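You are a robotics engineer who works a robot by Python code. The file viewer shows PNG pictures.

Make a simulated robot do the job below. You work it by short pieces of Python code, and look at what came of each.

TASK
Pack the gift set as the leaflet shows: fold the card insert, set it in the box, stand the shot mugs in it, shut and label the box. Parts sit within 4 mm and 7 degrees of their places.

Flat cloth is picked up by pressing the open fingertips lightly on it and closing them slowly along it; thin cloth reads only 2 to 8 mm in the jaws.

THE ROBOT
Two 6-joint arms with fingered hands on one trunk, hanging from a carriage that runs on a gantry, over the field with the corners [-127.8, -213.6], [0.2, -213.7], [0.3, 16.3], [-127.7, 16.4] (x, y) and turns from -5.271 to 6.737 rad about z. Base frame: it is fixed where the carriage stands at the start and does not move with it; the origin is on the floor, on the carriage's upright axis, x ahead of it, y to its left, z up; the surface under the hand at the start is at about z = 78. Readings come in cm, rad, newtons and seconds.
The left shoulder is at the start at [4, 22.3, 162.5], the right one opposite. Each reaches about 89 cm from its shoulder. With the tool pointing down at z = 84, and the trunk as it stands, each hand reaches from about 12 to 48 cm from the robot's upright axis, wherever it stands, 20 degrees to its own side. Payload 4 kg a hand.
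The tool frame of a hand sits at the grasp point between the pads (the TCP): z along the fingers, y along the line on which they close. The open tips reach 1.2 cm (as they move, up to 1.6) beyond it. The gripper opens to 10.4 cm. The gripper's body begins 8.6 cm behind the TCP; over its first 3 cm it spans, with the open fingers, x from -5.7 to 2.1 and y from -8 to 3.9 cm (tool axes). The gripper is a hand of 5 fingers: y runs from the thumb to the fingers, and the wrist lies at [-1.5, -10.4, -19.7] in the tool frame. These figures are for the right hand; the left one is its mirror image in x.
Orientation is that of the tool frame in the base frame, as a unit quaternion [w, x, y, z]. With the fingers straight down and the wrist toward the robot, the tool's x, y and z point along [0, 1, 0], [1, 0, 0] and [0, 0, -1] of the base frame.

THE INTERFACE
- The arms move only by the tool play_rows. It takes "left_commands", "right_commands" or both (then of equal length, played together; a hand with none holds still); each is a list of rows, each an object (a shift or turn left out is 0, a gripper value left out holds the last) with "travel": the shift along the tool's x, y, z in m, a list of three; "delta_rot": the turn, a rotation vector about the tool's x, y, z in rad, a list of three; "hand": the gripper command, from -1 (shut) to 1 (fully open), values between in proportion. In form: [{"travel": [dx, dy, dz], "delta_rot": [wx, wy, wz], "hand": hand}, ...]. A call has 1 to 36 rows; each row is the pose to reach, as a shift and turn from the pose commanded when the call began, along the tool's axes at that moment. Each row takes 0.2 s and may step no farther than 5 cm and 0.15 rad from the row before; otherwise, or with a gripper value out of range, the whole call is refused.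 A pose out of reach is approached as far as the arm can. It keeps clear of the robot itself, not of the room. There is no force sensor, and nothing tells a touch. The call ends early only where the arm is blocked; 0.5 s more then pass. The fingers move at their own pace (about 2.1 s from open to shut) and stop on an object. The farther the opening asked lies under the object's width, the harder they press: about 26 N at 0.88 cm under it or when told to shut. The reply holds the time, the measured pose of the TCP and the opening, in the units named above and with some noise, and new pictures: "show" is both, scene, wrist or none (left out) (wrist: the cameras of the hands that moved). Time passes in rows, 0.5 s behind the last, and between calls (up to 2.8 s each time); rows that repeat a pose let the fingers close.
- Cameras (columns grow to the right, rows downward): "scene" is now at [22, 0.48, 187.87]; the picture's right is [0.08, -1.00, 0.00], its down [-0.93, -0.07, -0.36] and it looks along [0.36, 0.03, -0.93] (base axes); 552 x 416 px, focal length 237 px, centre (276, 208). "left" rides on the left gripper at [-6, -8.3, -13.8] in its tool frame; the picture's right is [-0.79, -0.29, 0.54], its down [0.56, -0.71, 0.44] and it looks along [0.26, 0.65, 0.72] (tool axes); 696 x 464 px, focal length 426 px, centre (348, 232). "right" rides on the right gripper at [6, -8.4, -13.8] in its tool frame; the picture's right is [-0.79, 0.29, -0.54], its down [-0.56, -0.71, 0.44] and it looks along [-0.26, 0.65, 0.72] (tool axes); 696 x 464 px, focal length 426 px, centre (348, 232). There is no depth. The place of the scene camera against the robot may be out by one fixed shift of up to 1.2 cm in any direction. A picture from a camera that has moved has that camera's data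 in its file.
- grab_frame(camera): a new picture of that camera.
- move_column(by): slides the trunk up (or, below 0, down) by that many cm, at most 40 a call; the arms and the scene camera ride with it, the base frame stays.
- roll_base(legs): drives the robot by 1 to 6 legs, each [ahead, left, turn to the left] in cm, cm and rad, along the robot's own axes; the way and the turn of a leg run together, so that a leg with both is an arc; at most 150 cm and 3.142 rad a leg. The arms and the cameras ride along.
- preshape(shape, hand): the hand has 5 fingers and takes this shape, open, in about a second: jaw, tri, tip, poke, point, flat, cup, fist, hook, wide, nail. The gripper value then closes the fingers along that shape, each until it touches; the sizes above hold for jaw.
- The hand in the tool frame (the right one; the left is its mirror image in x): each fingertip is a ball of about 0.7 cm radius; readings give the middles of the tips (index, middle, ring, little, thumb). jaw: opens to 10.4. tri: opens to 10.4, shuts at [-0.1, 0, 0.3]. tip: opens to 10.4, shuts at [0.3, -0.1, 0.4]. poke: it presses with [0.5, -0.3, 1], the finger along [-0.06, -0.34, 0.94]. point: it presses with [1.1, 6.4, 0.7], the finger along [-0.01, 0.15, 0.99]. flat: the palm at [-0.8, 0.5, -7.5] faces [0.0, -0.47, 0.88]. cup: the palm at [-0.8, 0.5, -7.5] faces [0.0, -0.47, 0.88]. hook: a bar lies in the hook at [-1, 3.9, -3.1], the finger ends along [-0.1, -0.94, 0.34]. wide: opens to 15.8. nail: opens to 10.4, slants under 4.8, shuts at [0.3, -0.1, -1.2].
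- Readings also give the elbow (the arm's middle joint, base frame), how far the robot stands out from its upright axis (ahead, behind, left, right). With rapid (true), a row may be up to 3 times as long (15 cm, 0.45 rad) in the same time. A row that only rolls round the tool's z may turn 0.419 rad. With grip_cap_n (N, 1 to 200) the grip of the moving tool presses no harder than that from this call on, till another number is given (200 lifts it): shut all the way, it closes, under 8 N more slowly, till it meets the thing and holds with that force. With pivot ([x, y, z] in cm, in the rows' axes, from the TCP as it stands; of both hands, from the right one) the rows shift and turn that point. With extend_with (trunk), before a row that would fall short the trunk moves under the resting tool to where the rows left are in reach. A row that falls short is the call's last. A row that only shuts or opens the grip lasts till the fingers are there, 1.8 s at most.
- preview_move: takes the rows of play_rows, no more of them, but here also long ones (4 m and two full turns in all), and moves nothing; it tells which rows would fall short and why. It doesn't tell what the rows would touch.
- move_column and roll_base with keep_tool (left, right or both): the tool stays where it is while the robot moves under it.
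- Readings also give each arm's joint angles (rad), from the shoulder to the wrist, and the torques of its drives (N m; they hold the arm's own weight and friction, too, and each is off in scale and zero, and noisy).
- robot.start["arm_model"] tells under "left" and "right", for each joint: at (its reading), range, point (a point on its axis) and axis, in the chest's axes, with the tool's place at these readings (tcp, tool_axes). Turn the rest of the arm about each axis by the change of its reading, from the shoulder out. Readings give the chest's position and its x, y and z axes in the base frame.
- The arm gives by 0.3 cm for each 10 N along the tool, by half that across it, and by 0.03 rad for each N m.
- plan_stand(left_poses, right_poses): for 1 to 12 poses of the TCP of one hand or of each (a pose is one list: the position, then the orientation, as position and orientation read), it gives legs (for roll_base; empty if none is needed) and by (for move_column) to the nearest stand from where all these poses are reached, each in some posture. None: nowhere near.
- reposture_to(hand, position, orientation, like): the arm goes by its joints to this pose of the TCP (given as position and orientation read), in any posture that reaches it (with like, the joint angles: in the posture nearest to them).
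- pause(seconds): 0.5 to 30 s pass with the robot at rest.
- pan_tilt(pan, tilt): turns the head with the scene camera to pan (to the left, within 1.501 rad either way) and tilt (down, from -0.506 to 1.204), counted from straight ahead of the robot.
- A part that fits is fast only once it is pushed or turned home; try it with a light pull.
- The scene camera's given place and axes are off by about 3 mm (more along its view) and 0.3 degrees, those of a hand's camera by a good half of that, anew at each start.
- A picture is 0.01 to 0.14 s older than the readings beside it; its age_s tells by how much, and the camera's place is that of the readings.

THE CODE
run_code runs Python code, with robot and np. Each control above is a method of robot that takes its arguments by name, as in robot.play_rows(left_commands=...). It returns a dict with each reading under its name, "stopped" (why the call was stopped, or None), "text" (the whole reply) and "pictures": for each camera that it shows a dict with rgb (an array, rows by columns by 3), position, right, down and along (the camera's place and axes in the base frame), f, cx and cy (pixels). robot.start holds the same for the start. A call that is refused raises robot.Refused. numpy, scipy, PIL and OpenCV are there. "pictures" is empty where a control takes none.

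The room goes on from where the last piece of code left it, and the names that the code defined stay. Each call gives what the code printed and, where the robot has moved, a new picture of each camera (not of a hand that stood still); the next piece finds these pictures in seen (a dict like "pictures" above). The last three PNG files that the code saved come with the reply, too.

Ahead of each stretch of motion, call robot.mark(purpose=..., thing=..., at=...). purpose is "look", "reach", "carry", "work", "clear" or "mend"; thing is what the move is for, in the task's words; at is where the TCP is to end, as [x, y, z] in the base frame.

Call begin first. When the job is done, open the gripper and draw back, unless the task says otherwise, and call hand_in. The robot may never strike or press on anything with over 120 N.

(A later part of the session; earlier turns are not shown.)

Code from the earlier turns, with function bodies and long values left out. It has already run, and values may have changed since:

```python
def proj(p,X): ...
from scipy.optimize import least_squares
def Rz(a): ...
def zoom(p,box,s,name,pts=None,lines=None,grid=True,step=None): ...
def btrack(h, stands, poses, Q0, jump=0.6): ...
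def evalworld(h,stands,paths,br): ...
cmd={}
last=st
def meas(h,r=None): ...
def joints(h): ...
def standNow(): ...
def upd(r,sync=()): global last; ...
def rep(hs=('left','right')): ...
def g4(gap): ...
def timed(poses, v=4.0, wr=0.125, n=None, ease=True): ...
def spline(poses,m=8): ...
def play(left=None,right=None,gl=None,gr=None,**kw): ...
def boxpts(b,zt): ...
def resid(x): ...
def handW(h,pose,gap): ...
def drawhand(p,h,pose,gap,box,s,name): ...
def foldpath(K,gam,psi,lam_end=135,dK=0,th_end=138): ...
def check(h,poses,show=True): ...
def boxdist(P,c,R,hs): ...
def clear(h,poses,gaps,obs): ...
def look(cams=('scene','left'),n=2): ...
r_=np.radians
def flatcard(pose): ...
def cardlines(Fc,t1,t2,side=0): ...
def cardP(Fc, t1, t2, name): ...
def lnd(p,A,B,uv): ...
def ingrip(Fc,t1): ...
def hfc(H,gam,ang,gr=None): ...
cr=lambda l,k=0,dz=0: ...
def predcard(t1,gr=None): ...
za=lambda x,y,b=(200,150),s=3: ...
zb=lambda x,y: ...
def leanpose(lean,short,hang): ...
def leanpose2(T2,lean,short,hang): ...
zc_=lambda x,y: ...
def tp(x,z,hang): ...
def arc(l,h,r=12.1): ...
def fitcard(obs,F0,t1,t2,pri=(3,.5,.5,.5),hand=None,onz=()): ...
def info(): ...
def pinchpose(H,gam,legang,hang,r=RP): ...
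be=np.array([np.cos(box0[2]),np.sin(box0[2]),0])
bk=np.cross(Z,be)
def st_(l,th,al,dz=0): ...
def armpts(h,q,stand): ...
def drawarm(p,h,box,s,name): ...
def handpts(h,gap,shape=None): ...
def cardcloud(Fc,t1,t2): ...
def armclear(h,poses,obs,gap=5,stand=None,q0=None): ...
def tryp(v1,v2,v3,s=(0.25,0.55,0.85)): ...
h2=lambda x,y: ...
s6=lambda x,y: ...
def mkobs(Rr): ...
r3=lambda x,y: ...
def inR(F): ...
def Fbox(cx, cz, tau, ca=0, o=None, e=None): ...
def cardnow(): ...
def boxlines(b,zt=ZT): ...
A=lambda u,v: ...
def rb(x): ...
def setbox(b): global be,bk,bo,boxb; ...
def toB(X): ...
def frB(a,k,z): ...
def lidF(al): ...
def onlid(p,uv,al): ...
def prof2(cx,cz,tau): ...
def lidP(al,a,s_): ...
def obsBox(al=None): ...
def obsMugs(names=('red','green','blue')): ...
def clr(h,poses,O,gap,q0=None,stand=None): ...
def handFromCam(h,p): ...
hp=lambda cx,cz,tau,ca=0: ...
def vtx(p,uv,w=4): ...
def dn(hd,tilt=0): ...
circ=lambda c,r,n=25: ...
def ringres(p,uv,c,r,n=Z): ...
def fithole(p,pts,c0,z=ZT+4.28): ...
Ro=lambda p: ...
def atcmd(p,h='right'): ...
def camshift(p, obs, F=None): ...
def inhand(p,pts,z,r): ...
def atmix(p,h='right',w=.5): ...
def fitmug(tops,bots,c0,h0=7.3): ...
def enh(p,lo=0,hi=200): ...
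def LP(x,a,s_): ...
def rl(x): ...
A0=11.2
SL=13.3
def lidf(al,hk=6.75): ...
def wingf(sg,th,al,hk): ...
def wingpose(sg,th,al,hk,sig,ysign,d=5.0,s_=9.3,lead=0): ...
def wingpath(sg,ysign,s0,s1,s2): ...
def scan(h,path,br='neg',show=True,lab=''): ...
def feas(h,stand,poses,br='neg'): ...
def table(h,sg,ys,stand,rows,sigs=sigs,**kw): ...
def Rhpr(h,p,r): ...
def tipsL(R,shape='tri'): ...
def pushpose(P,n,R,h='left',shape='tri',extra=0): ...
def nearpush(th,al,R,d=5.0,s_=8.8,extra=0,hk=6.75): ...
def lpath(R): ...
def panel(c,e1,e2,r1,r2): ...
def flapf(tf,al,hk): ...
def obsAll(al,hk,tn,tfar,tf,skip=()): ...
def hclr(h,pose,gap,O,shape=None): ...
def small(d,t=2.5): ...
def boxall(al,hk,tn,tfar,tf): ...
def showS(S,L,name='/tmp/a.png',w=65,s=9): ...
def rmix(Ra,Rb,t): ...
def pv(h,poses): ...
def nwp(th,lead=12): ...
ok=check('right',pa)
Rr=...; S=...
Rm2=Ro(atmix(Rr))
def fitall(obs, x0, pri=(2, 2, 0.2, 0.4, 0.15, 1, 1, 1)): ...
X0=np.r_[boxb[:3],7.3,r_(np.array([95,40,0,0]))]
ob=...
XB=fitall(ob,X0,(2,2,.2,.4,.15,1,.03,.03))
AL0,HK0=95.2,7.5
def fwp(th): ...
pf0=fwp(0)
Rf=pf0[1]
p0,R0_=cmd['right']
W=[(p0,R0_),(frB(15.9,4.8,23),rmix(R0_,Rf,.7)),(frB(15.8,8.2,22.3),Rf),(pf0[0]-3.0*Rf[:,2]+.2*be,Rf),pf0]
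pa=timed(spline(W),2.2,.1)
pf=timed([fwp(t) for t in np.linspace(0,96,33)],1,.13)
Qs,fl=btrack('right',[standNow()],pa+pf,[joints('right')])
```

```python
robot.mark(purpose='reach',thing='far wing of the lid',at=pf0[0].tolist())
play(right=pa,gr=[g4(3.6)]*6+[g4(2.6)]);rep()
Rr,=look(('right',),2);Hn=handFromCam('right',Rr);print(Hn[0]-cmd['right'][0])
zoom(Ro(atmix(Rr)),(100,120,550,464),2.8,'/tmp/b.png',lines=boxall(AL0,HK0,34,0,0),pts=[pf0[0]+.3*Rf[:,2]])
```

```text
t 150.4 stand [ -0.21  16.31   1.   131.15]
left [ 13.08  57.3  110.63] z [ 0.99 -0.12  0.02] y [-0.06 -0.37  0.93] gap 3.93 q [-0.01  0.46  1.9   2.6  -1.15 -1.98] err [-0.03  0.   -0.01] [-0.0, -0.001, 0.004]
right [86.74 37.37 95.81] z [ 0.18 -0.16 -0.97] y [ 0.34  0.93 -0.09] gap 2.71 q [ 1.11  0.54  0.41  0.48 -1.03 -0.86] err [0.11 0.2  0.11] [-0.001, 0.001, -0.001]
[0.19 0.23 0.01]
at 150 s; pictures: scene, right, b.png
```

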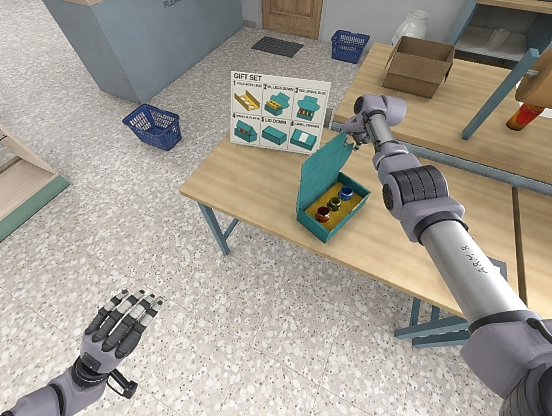

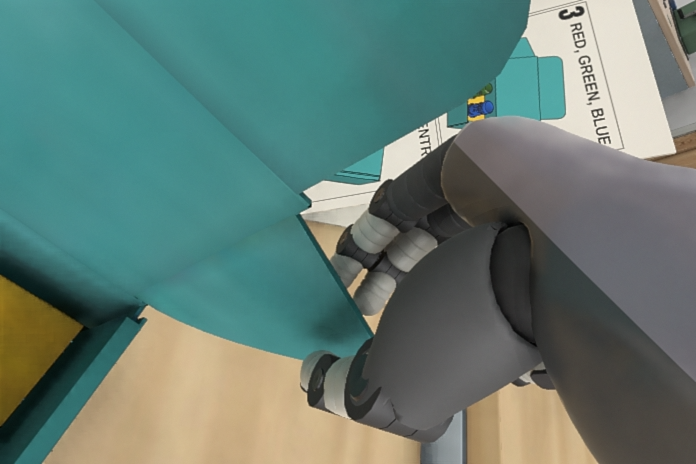

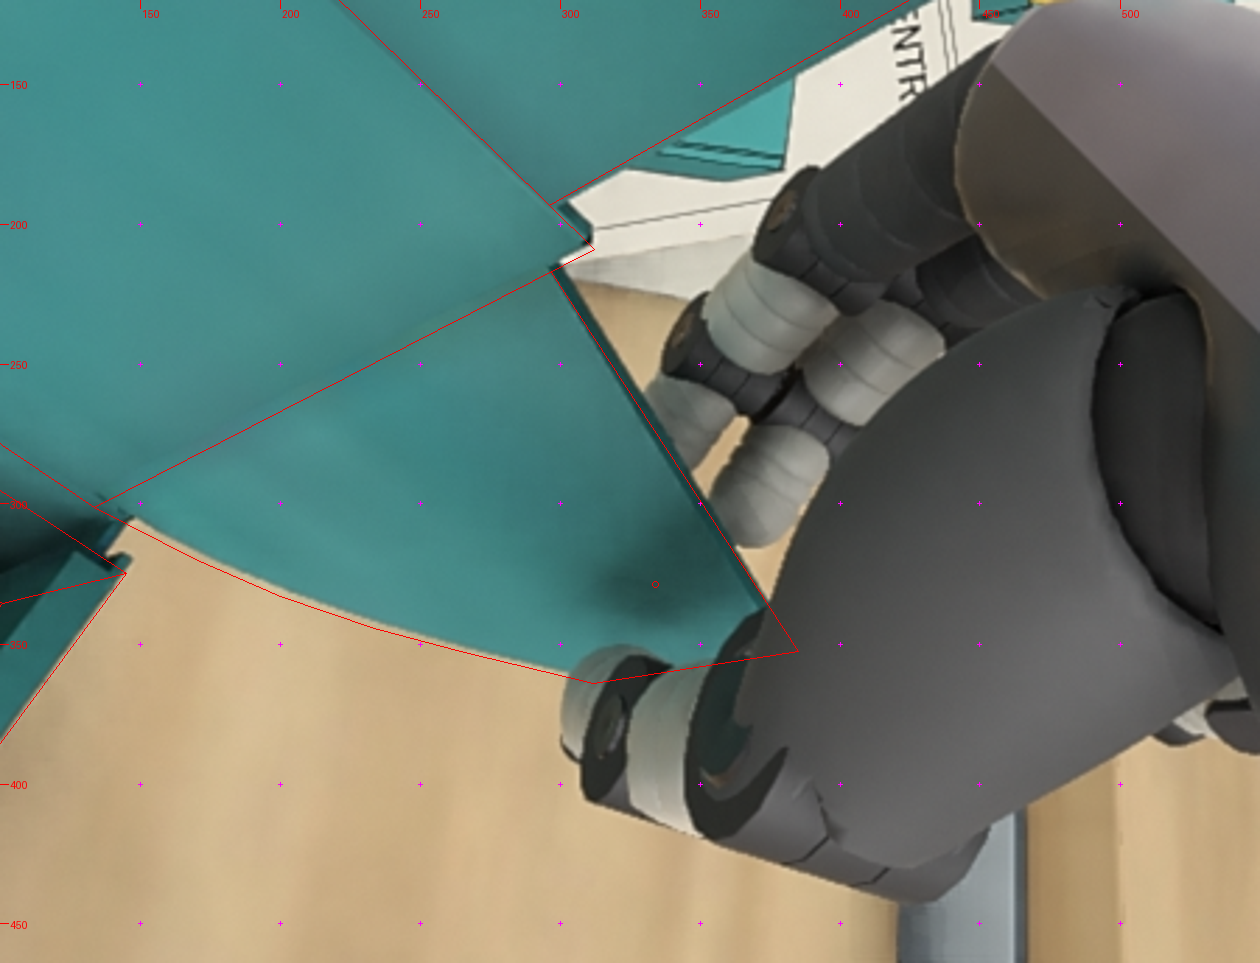

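```python
def fwp(th):
    t=min(1,th/60);return wingpose(1,th,AL0-(AL0-89.5)*t,HK0-(HK0-6.7)*t,-13+35*th/96,1,5.2,9.1,lead=min(8,th,3+(96-th)/4))
pf=timed([fwp(t) for t in np.linspace(0,96,33)],1,.12)
robot.mark(purpose='work',thing='far wing of the lid',at=pf[-1][0].tolist())
play(right=[pf0],gr=-1);print(last['right_finger_gap'],last['right_joint torques'])
play(right=pf);rep();print(last['right_joint torques'],last['right_fingertips'])
S,Rr=look(('scene','right'),2)
zoom(Ro(atmix(Rr)),(0,0,696,464),1.8,'/tmp/b.png',lines=boxall(89.5,6.7,34,96,0))
showS(S,boxall(89.5,6.7,34,96,0))
```

```text
0.0 [22.37, 7.55, -0.55, 7.17, -0.63, 0.71, 0.16]
t 156.6 stand [ -0.2   16.3    1.   131.15]
left [ 13.09  57.3  110.64] z [ 0.99 -0.12  0.02] y [-0.06 -0.37  0.93] gap 3.93 q [-0.01  0.46  1.9   2.6  -1.15 -1.98] err [-0.02  0.    0.  ] [-0.0, -0.001, 0.004]
right [79.01 32.69 95.95] z [ 0.18  0.33 -0.93] y [ 0.88 -0.48  0.  ] gap 0.0 q [ 0.39  0.52  1.44 -0.1  -1.4   1.53] err [0.15 0.14 0.27] [-0.004, -0.001, 0.008]
[15.94, 12.05, -0.52, 5.69, -1.11, 0.44, 0.28] [[0.53, 0.42, 0.3], [-1.0, 0.33, 0.34], [-2.69, -0.43, -6.55], [-4.29, -0.68, -7.05], [0.01, -0.8, 0.26]]
at 157 s; pictures: scene, right, b.png, a.png
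```

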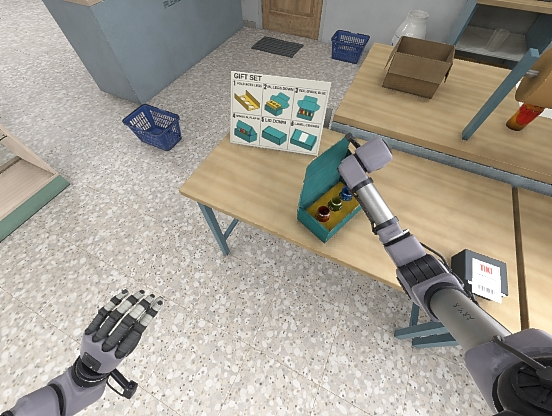

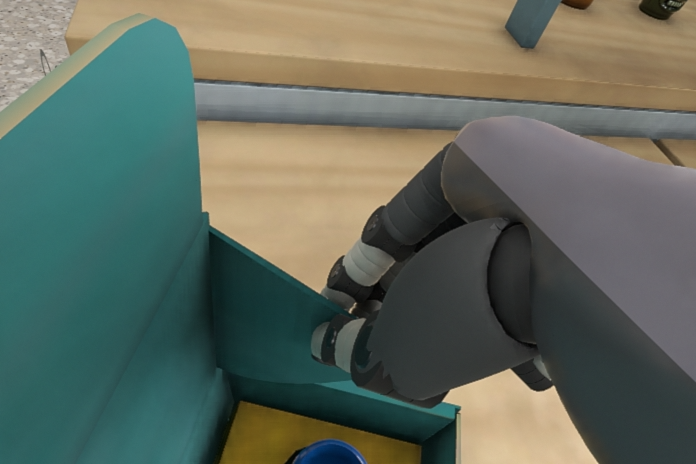

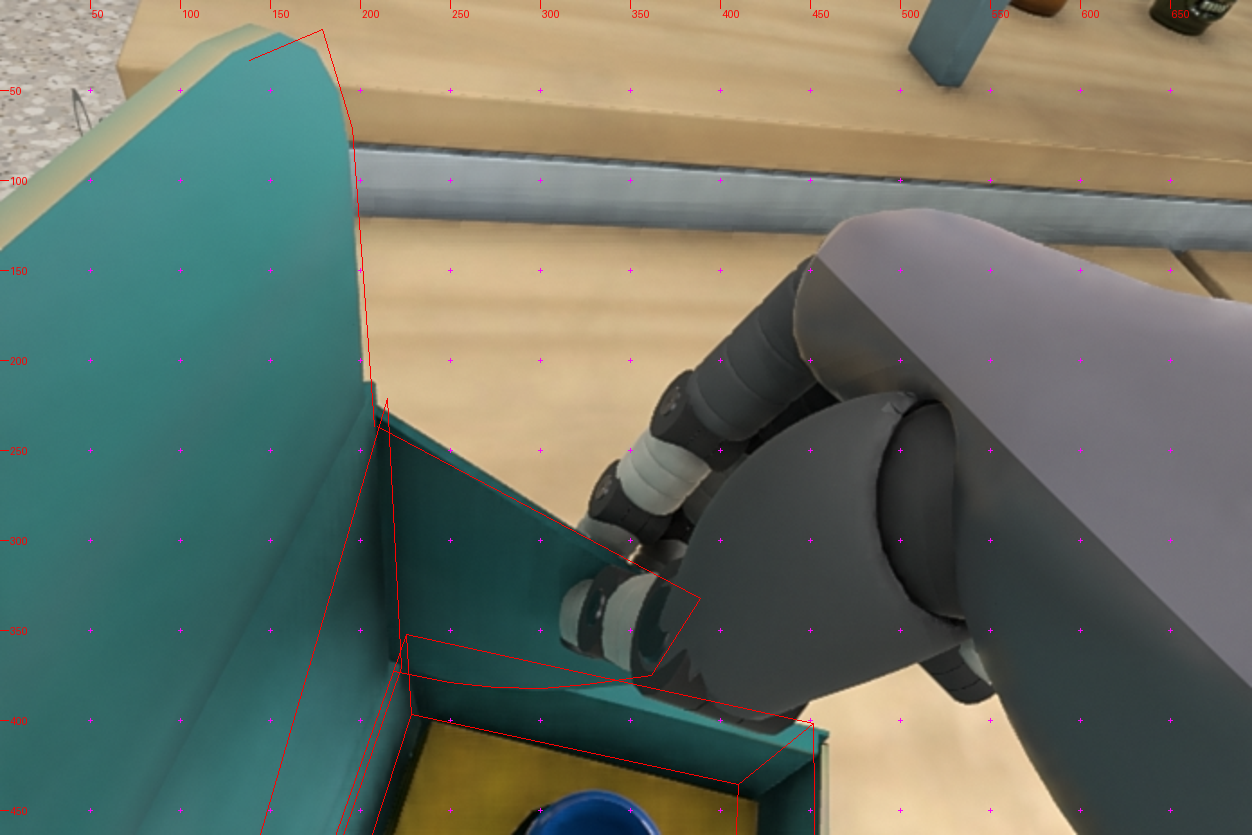

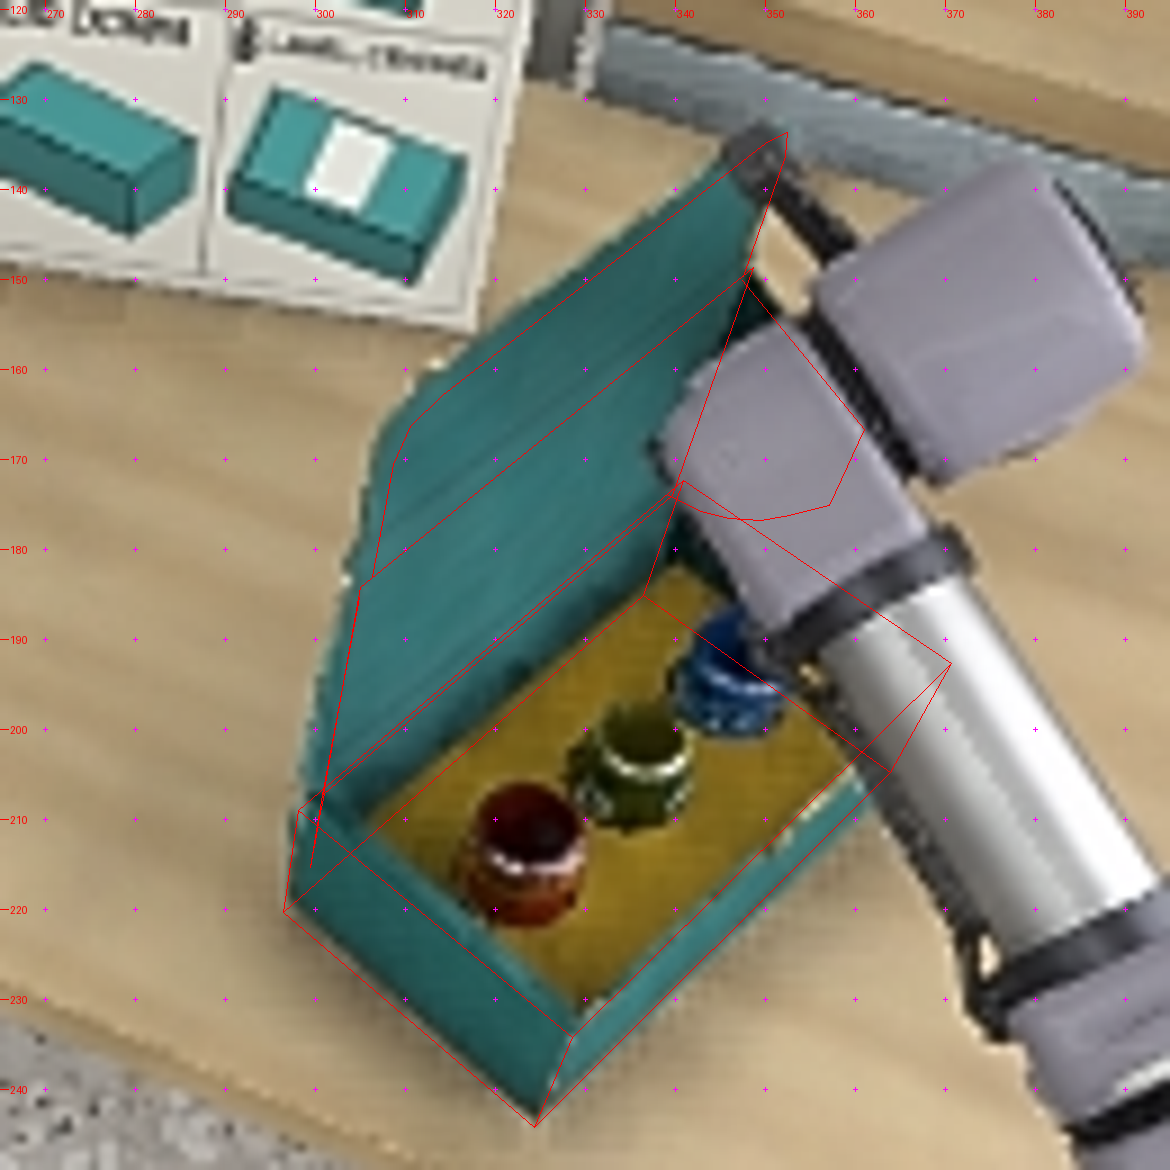

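```python
cb=cmd['right'];Rfw=Rr
robot.mark(purpose='reach',thing='near wing of the lid',at=frB(-17,6,17).tolist())
r=upd(robot.move_column(by=-4.2,keep_tool='right'),('left',));print(meas('right')[0]-cb[0]);rep()
r=upd(robot.roll_base(legs=[[0,0,0.46-standNow()[2]]],keep_tool='right'),('left',));print(meas('right')[0]-cb[0]);rep()
print([l for l in last['text'].split('\n') if 'reach' in l or 'short' in l],last['right_joint torques'])
S,Rr=look(('scene','right'),3);print(handFromCam('right',Rr)[0]-cb[0])
zoom(Ro(Rr),(0,0,696,464),1.8,'/tmp/b.png',lines=boxall(91,6.9,34,96,0))
showS(S,boxall(91,6.9,34,96,0))
```

```text
[0.11 0.13 0.29]
t 157.8 stand [ -0.11  16.1    1.   127.09]
left [ 13.06  57.29 106.51] z [ 0.99 -0.13  0.02] y [-0.06 -0.37  0.93] gap 3.93 q [-0.01  0.46  1.9   2.6  -1.16 -1.98] err [0. 0. 0.] [0.0, 0.0, 0.0]
right [78.97 32.68 95.97] z [ 0.18  0.33 -0.93] y [ 0.88 -0.48  0.  ] gap 0.0 q [ 0.42  0.55  1.51 -0.07 -1.5   1.5 ] err [0.11 0.13 0.29] [-0.007, -0.001, 0.008]
[-0.11  0.96  0.34]
t 162.6 stand [ -0.1   16.07   0.47 127.09]
left [ 32.02  45.09 106.49] z [ 0.79 -0.61  0.02] y [-0.24 -0.29  0.93] gap 3.93 q [-0.01  0.46  1.89  2.6  -1.16 -1.98] err [0. 0. 0.] [0.0, 0.0, 0.0]
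right [78.75 33.51 96.02] z [ 0.18  0.34 -0.92] y [ 0.88 -0.48 -0.  ] gap 0.0 q [ 0.98 -0.18  0.68 -0.58 -1.09  1.34] err [-0.11  0.96  0.34] [-0.001, 0.0, 0.013]
[] [22.73, -1.85, -0.54, 5.32, -0.54, 0.49, 0.2]
[0.1  1.09 0.27]
at 163 s; pictures: scene, right, left, b.png, a.png
```

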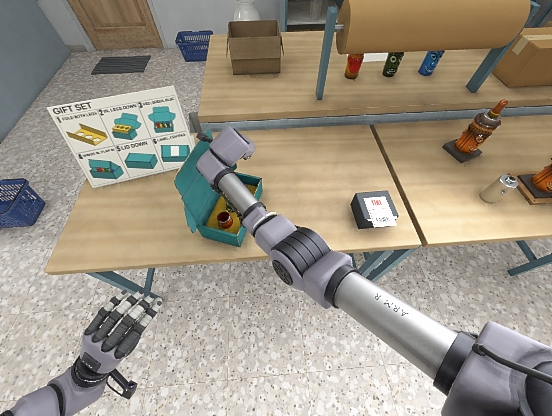

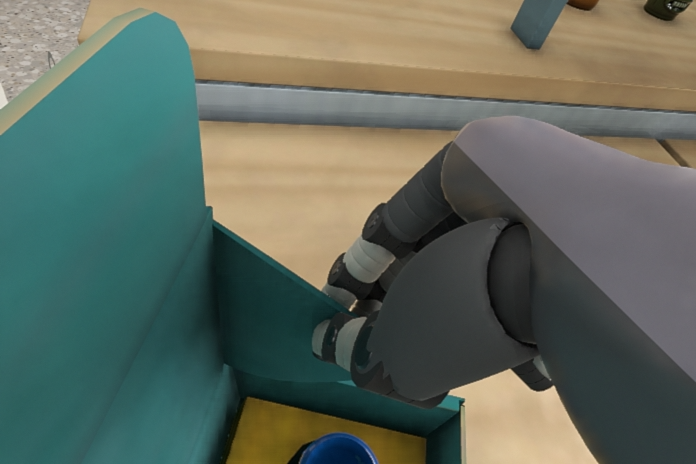

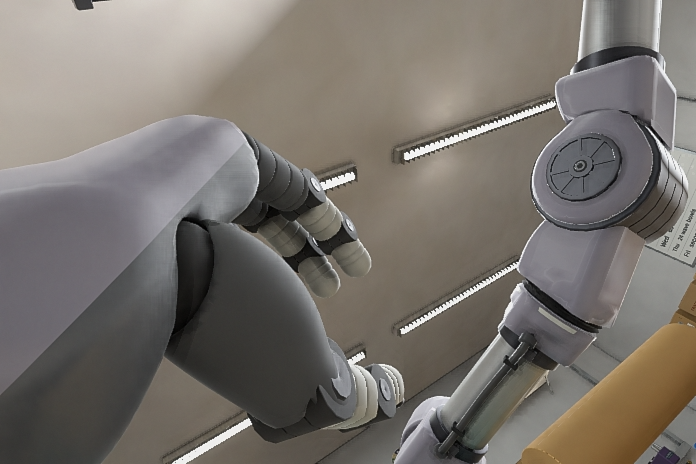

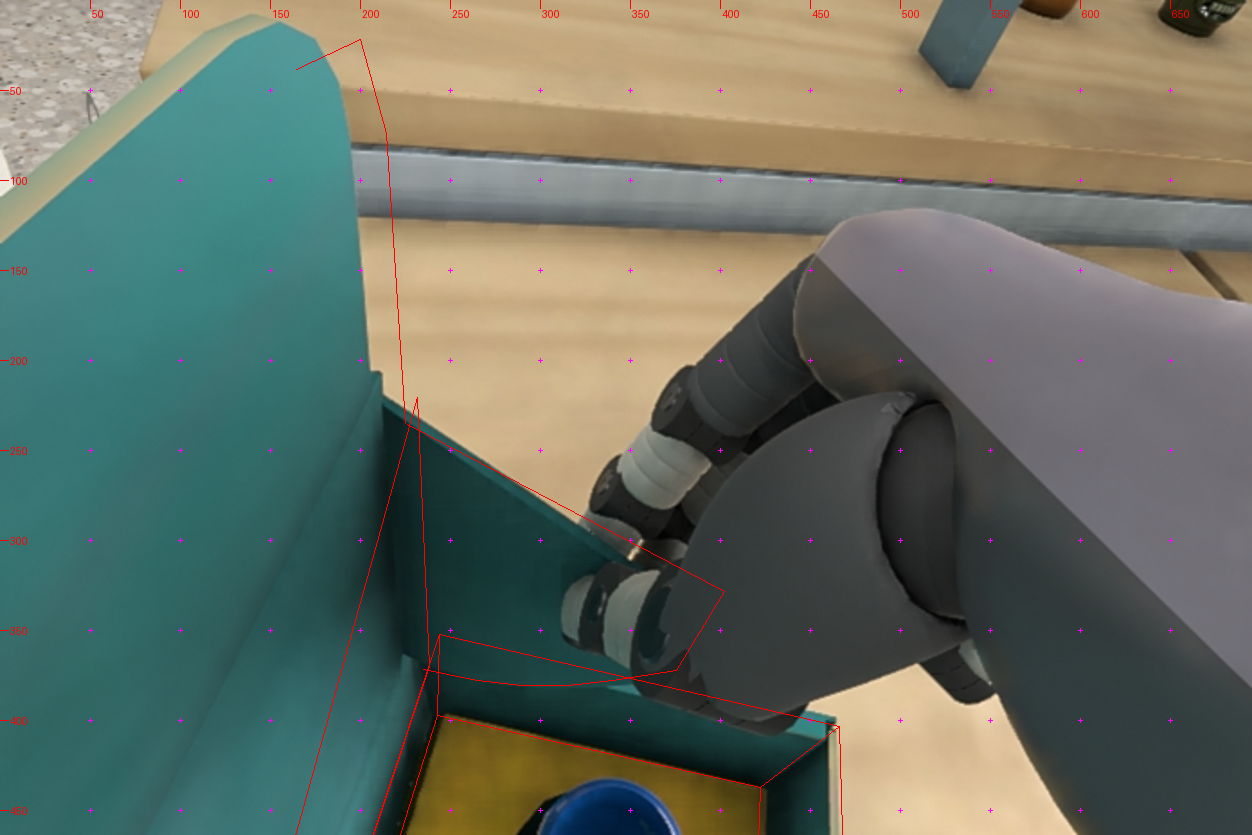

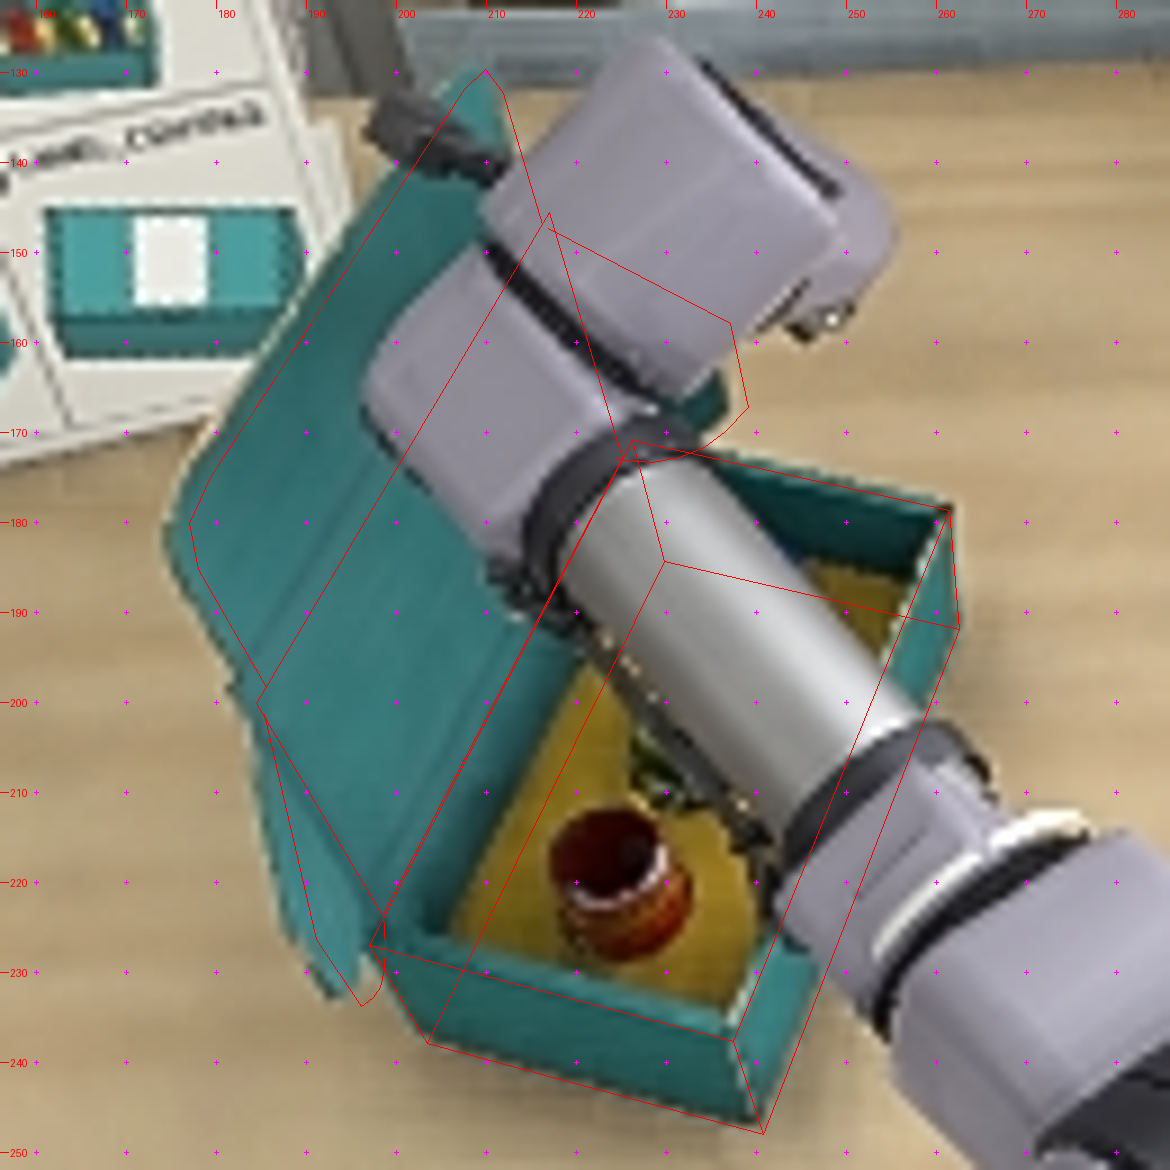

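```python
Hn=handFromCam('right',Rr);cmd['right']=(np.r_[(Hn[0][:2]+meas('right')[0][:2])/2,cb[0][2]+.08],Rz(0.008)@cb[1])
Rm3=Ro(Rr)
ob=[(S,('b',-12.35,-6.93,0),(240,247.3)),(S,('b',-12.35,6.93,0),(203.3,237.7)),(S,('b',12.35,-6.93,8.13),(261.7,178)),(S,('b',12.35,-6.93,0),(262.3,192)),(S,('b',-12.35,-6.93,8.13),(236.8,237)),
(S,('n',7.05,5.86),(193,233)),(S,('n',7.05,10.35),(187.3,223.5)),(S,('l',-A0,SL),(181.5,198.5)),
(Rm3,('l',A0,SL),(212,207)),(Rm3,('f',0,12.6),(212.5,223)),(Rm3,('b',12.35,-6.93,8.13),(464,399)),(Rm3,('f',0,12.6),('f',7.05,10.35),(340,308)),(Rm3,('l',0,0),('l',10,0),(190,463)),(Rm3,('l',0,SL),('l',10,SL),(75,450))]
XB=fitall(ob,np.r_[boxb[:3],7.2,r_(np.array([93,34,98,0]))],(1,1,.1,.3,.15,.3,.3,.03))
AL0,HK0,TN=np.degrees(XB[4]),XB[3],np.degrees(XB[5])
c,u,w,n=wingf(1,np.degrees(XB[6]),AL0,HK0);P_=Hn[0]+.3*Hn[1][:,2]-c;print('pinch in wing',P_@w,P_@u,P_@n,toB(Hn[0]))
R1=Rhpr(-38,25,10)
tgL=nearpush(TN,AL0,R1,5.2,8.6,extra=2.5,hk=HK0);print(toB(tgL[0]),tgL[0])
p0,R0_=cmd['left'];W=[(p0,R0_),((p0+tgL[0])/2+[-1,2.5,1.5],rmix(R0_,R1,.6)),tgL]
pa=timed(spline(W),3.6,.13);check('left',pa)
Qs,fl=btrack('left',[standNow()],pa,[joints('left')]);print(Qs[:,0].T)
pv('left',pa)
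```

```text
res [-0.  -0.1 -0.5 -1.4 -0.4  0.5  0.4 -0.8 -0.2 -0.3 -0.3 -1.7  0.3  1.5 -0.  -0.4 -0.5  0.  -2.7 -0.3  0.4  0.5  0.  -0.6 -2.6]
box [68.69 34.93] yaw -20.8 hk 7.52 al,near,far,flap [ 91.66  33.3  101.73   0.  ] sd [0.07 0.08] 0.17066090880654788 [0.27 0.73 1.37 1.36 1.72]
pinch in wing 5.493863052739212 9.177376980030749 -0.005535192765427723 [10.06  2.45 17.91]
[-17.77   8.74  16.54] [55.2  49.43 94.59]
left rows 10 fail -1 margin 0.29 maxstep 0.15 qend [ 0.63  0.09  0.99  1.84 -1.29 -1.73]
[[ 0.02  0.08  0.15  0.22  0.29  0.36  0.43  0.51  0.59  0.63]
 [ 0.46  0.44  0.41  0.36  0.3   0.24  0.18  0.14  0.11  0.09]
 [ 1.87  1.81  1.75  1.67  1.6   1.5   1.37  1.22  1.07  0.99]
 [ 2.57  2.5   2.39  2.26  2.14  2.03  1.95  1.89  1.85  1.84]
 [-1.16 -1.15 -1.16 -1.17 -1.19 -1.22 -1.25 -1.27 -1.28 -1.29]
 [-1.95 -1.87 -1.77 -1.68 -1.62 -1.6  -1.61 -1.65 -1.7  -1.73]]
preview left 10 every row is in reach
at 163 s; pictures: scene
```

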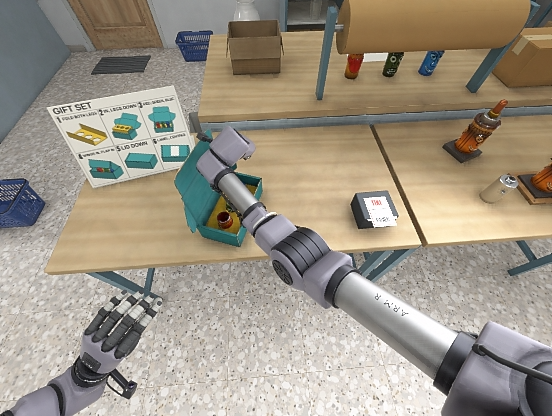

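```python
robot.mark(purpose='reach',thing='near wing of the lid',at=tgL[0].tolist())
upd(robot.preshape(shape='tri',hand='left'))
print([small(hclr('left',p,g,obsAll(AL0,HK0,TN,100,0))) for p,g in zip(pa,np.linspace(9.5,.5,len(pa)))])
play(left=pa,gl=g4(0.3));rep();print(last['left_fingertips'])
S,Ll,Rr=look(('scene','left','right'),3);print(handFromCam('left',Ll)[0]-cmd['left'][0],meas('right')[0]-cmd['right'][0])
zoom(Ll,(0,0,696,464),1.8,'/tmp/b.png',lines=boxall(AL0,HK0,TN,101,0))
```

```text
[{}, {}, {}, {}, {}, {}, {}, {}, {'nw': 2.4}, {'nw': 2.4}]
t 167.0 stand [ -0.1   16.09   0.47 127.09]
left [55.14 49.43 94.58] z [ 0.72 -0.55 -0.42] y [ 0.22 -0.39  0.89] gap 1.14 q [ 0.62  0.09  1.01  1.84 -1.28 -1.73] err [-0.06  0.   -0.01] [-0.001, 0.0, 0.007]
right [78.77 33.5  96.06] z [ 0.18  0.34 -0.92] y [ 0.88 -0.48  0.  ] gap 0.0 q [ 0.98 -0.18  0.68 -0.58 -1.09  1.34] err [-0.09 -0.07  0.3 ] [-0.001, -0.002, 0.003]
[[-0.56, 0.96, 0.43], [1.05, 1.22, 0.38], [2.58, -0.68, -5.51], [4.13, -1.0, -6.19], [0.01, -1.61, 0.36]]
[-0.17  0.1   0.02] [-0.09 -0.07  0.3 ]
at 167 s; pictures: scene, left, b.png
```

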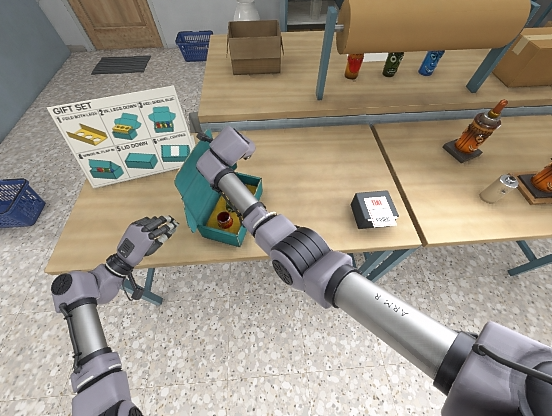

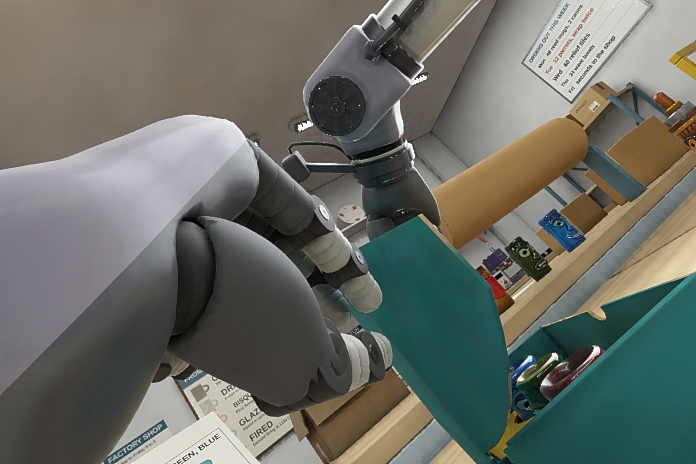

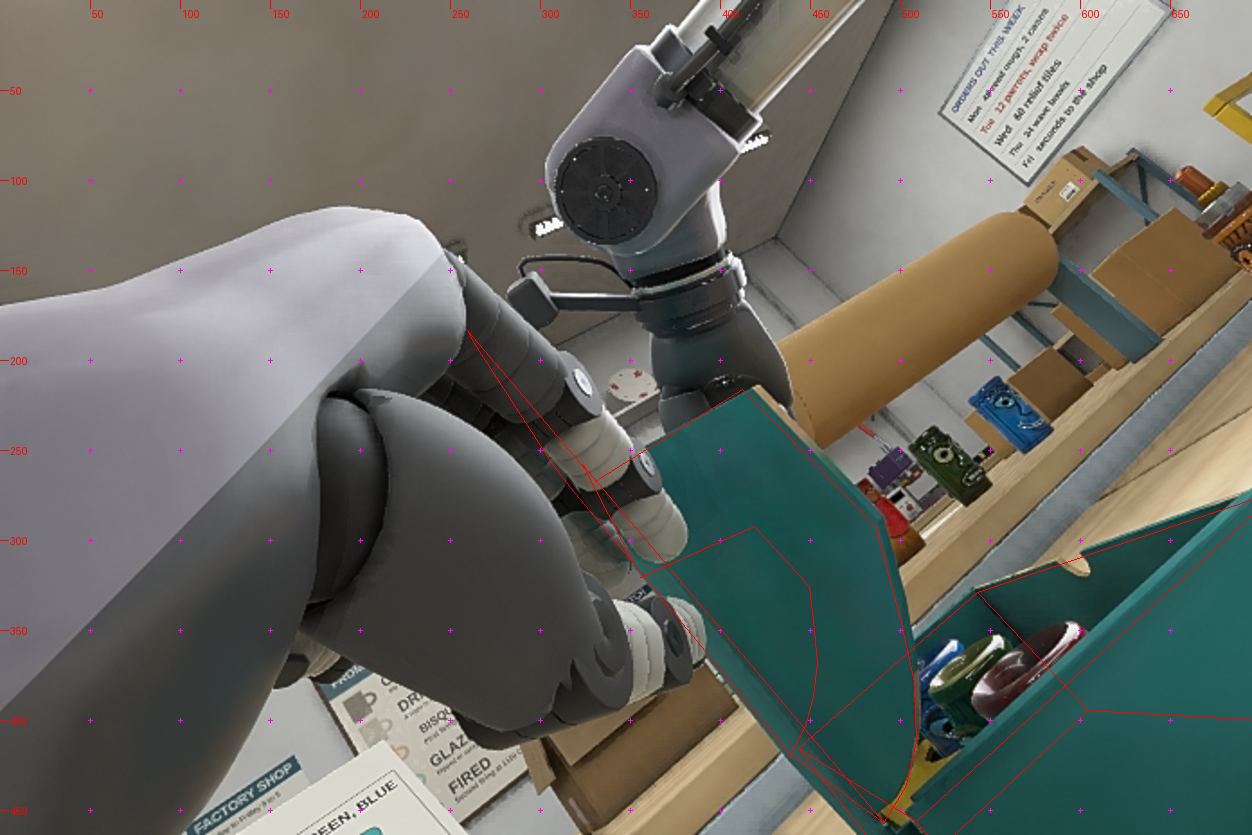

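```python
def tipsL(R,shape='tri'):return np.array([[-.58,.8,.42],[1.02,.85,.38],[0,-.95,.32]])@R.T
W=[cmd['left']]+[nearpush(th,AL0,R1,5.2-.3*(th-33)/64,8.6+.3*(th-33)/64,hk=HK0) for th in np.linspace(TN,97,12)]
pa=timed(W,1.1);check('left',pa)
print([small(hclr('left',W[i],.3,obsAll(AL0,HK0,th,100,0))) for i,th in((1,33),(6,62),(12,97))])
if pv('left',pa):
    robot.mark(purpose='work',thing='near wing of the lid',at=pa[-1][0].tolist())
    play(left=pa);rep();print(last['left_fingertips'])
    S,Ll,Rr=look(('scene','left','right'),3)
    zoom(Ll,(0,0,696,464),1.8,'/tmp/b.png',lines=boxall(AL0,HK0,97,101,0))
    zoom(Ro(Rr),(0,0,696,464),1.8,'/tmp/c.png',lines=boxall(AL0,HK0,97,101,0))
    showS(S,boxall(AL0,HK0,97,101,0))
```

```text
left rows 11 fail -1 margin 0.34 maxstep 0.04 qend [ 0.58 -0.07  1.09  1.69 -1.2  -1.7 ]
[{'nw': -0.1}, {'nw': -0.0}, {'lid': 1.8, 'flap': 2.4, 'nw': -0.0}]
preview left 11 every row is in reach
t 169.8 stand [ -0.12  16.11   0.47 127.09]
left [57.57 41.83 94.74] z [ 0.72 -0.55 -0.42] y [ 0.22 -0.39  0.89] gap 0.45 q [ 0.57 -0.07  1.11  1.69 -1.2  -1.7 ] err [-0.32  0.25  0.11] [-0.001, 0.0, 0.007]
right [78.77 33.51 96.03] z [ 0.18  0.34 -0.92] y [ 0.88 -0.48 -0.  ] gap 0.0 q [ 0.98 -0.18  0.68 -0.58 -1.09  1.34] err [-0.09 -0.06  0.27] [0.0, -0.001, 0.003]
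[[-0.59, 0.97, 0.42], [1.09, 0.62, 0.29], [2.58, -0.68, -5.51], [4.13, -1.0, -6.19], [0.05, -0.93, 0.34]]
at 170 s; pictures: scene, left, b.png, c.png, a.png
```

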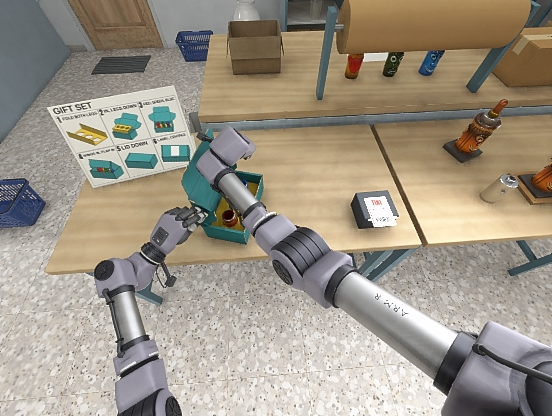

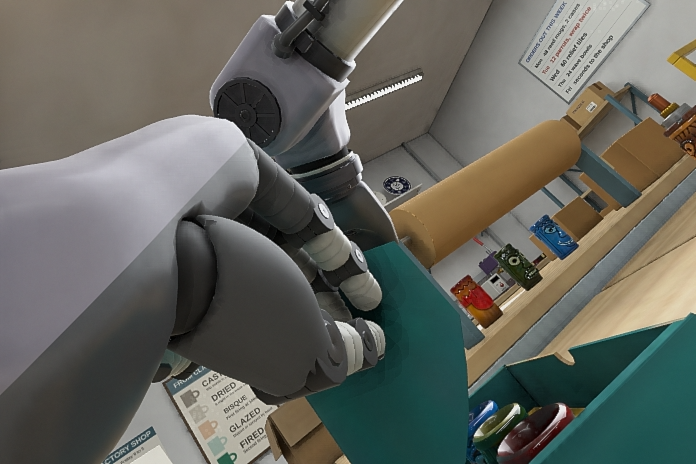

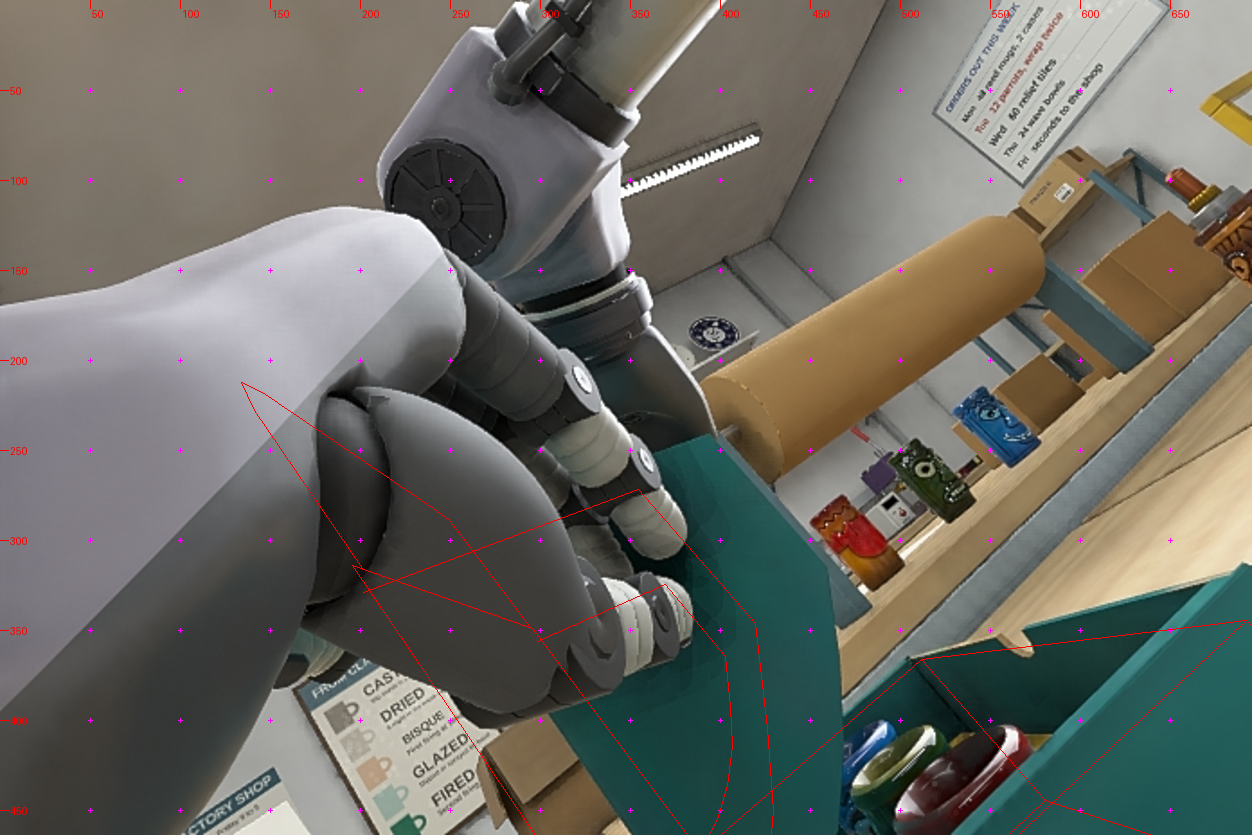

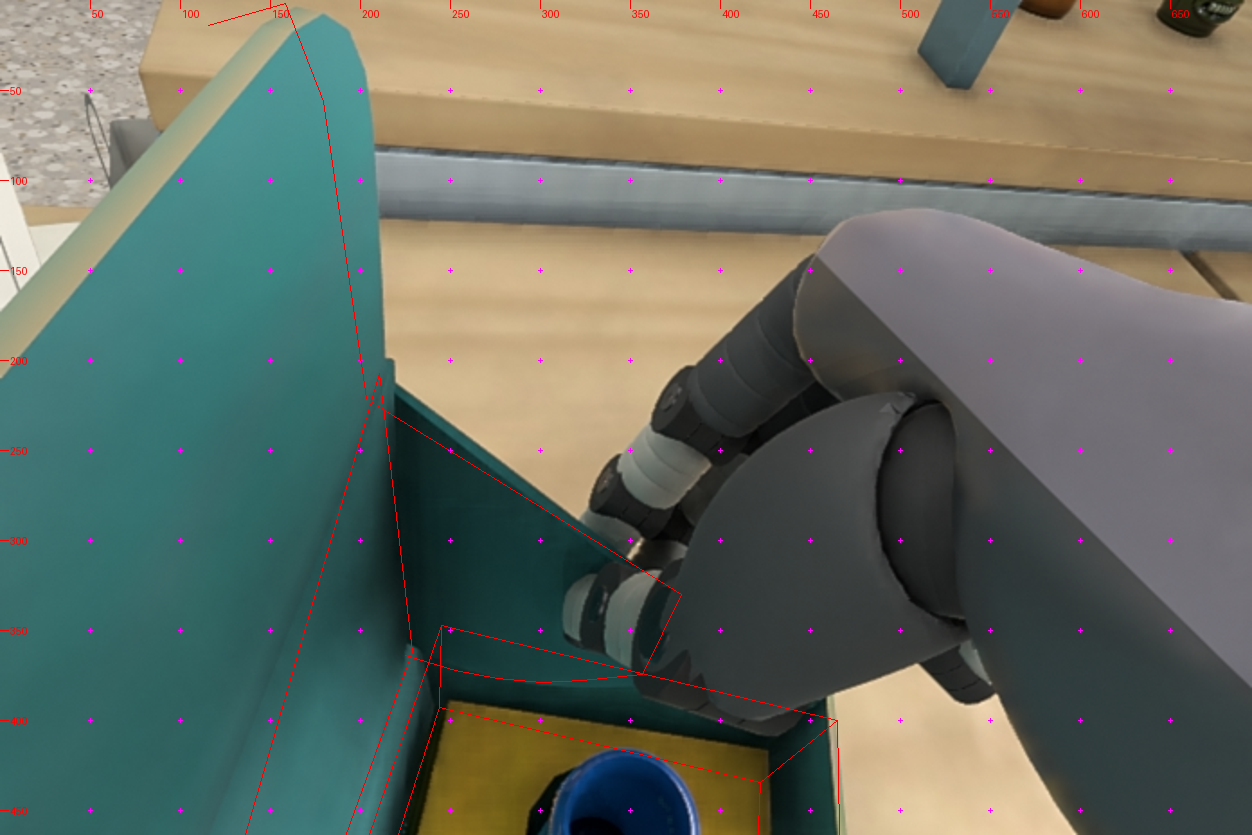

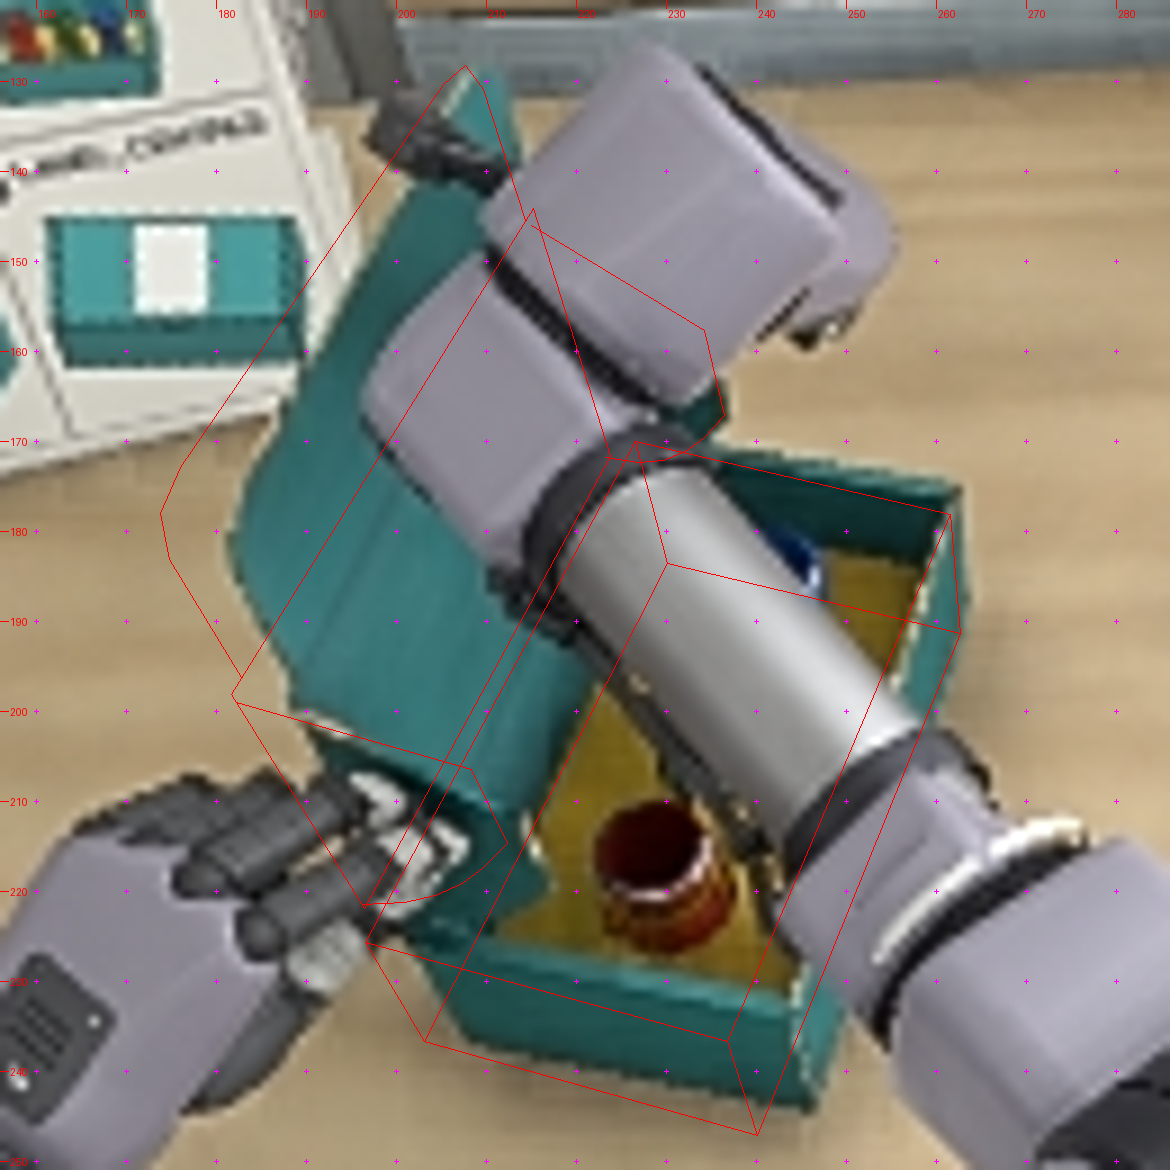

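```python
Rm3=Ro(Rr)
ob=[(S,('b',-12.35,-6.93,0),(246.2,244.5)),(S,('b',-12.35,6.93,0),(208,236.3)),(S,('b',12.35,-6.93,8.13),(262.7,175)),(S,('b',12.35,-6.93,0),(263.7,189)),(S,('b',-12.35,-6.93,8.13),(244,233.5)),
(S,('n',7.05,5.86),(217,219)),(S,('n',7.05,10.35),(214,211.5)),(S,('l',-A0,SL),(188,198.5)),
(Rm3,('l',A0,SL),(218.5,199.5)),(Rm3,('f',0,12.6),(219,214)),(Rm3,('f',0,12.6),('f',7.05,10.35),(340,308)),(Rm3,('l',0,0),('l',10,0),(200,463)),(Rm3,('l',0,SL),('l',10,SL),(120,450)),
(Ll,('n',7.05,10.35,.15),(395.5,241.5)),(Ll,('n',7.05,5.86,.15),(459,314)),(Ll,('n',0,0,.15),('n',0,10,.15),(348,463)),(Ll,('n',0,0,.15),('n',0,10,.15),(305,397)),(Ll,('b',12.35,-6.93,8.13),(505,364))]
XB=fitall(ob,np.r_[69.3,34,r_(-16),7.5,r_(np.array([90,85,103,0]))],(1,1,.1,.3,.15,.3,.3,.03))
AL0,HK0,TN,TF=np.degrees(XB[4]),XB[3],np.degrees(XB[5]),np.degrees(XB[6])
c,u,w,n=wingf(1,TF,AL0,HK0);Hn=handFromCam('right',Rr);P_=Hn[0]+.3*Hn[1][:,2]-c;print('pinch in wing',P_@w,P_@u,P_@n,toB(Hn[0]))
Hl=meas('left');c,u,w,n=wingf(-1,TN,AL0,HK0)
for i in(0,1,4):P_=Hl[0]+Hl[1]@np.array(last['left_fingertips'][i])-c;print('left tip',i,np.round([P_@w,P_@u,P_@n],2))
zoom(Ll,(200,160,696,464),2.5,'/tmp/b.png',lines=boxall(AL0,HK0,TN,TF,0))
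showS(S,boxall(AL0,HK0,TN,TF,0));print(last['left_joint torques'])
```

```text
res [ 0.7 -0.5  0.9  0.6 -0.4 -0.1 -0.5 -1.1 -0.2  0.2 -0.1  0.1 -1.  -0.7  1.3 -0.2  0.6  0.4 -1.9  0.7  0.  -0.3 -1.1 -3.1 -0.2 -0.8  1.9 -0.7  0.2  0.4  1.7]
box [69.39 33.82] yaw -16.4 hk 7.52 al,near,far,flap [ 90.67  80.99 110.09   0.  ] sd [0.08 0.1 ] 0.12918677236629839 [0.23 0.52 1.33 1.37 1.72]
pinch in wing 5.468883132689986 9.26981832701346 -0.04097773132573634 [ 9.26  2.54 17.91]
left tip 0 [4.63 8.94 1.27]
left tip 1 [2.93 8.96 1.04]
left tip 4 [3.51 7.39 1.86]
[17.73, -4.16, 0.35, 8.38, 1.26, 0.27, 0.01]
at 170 s; pictures: b.png, a.png
```

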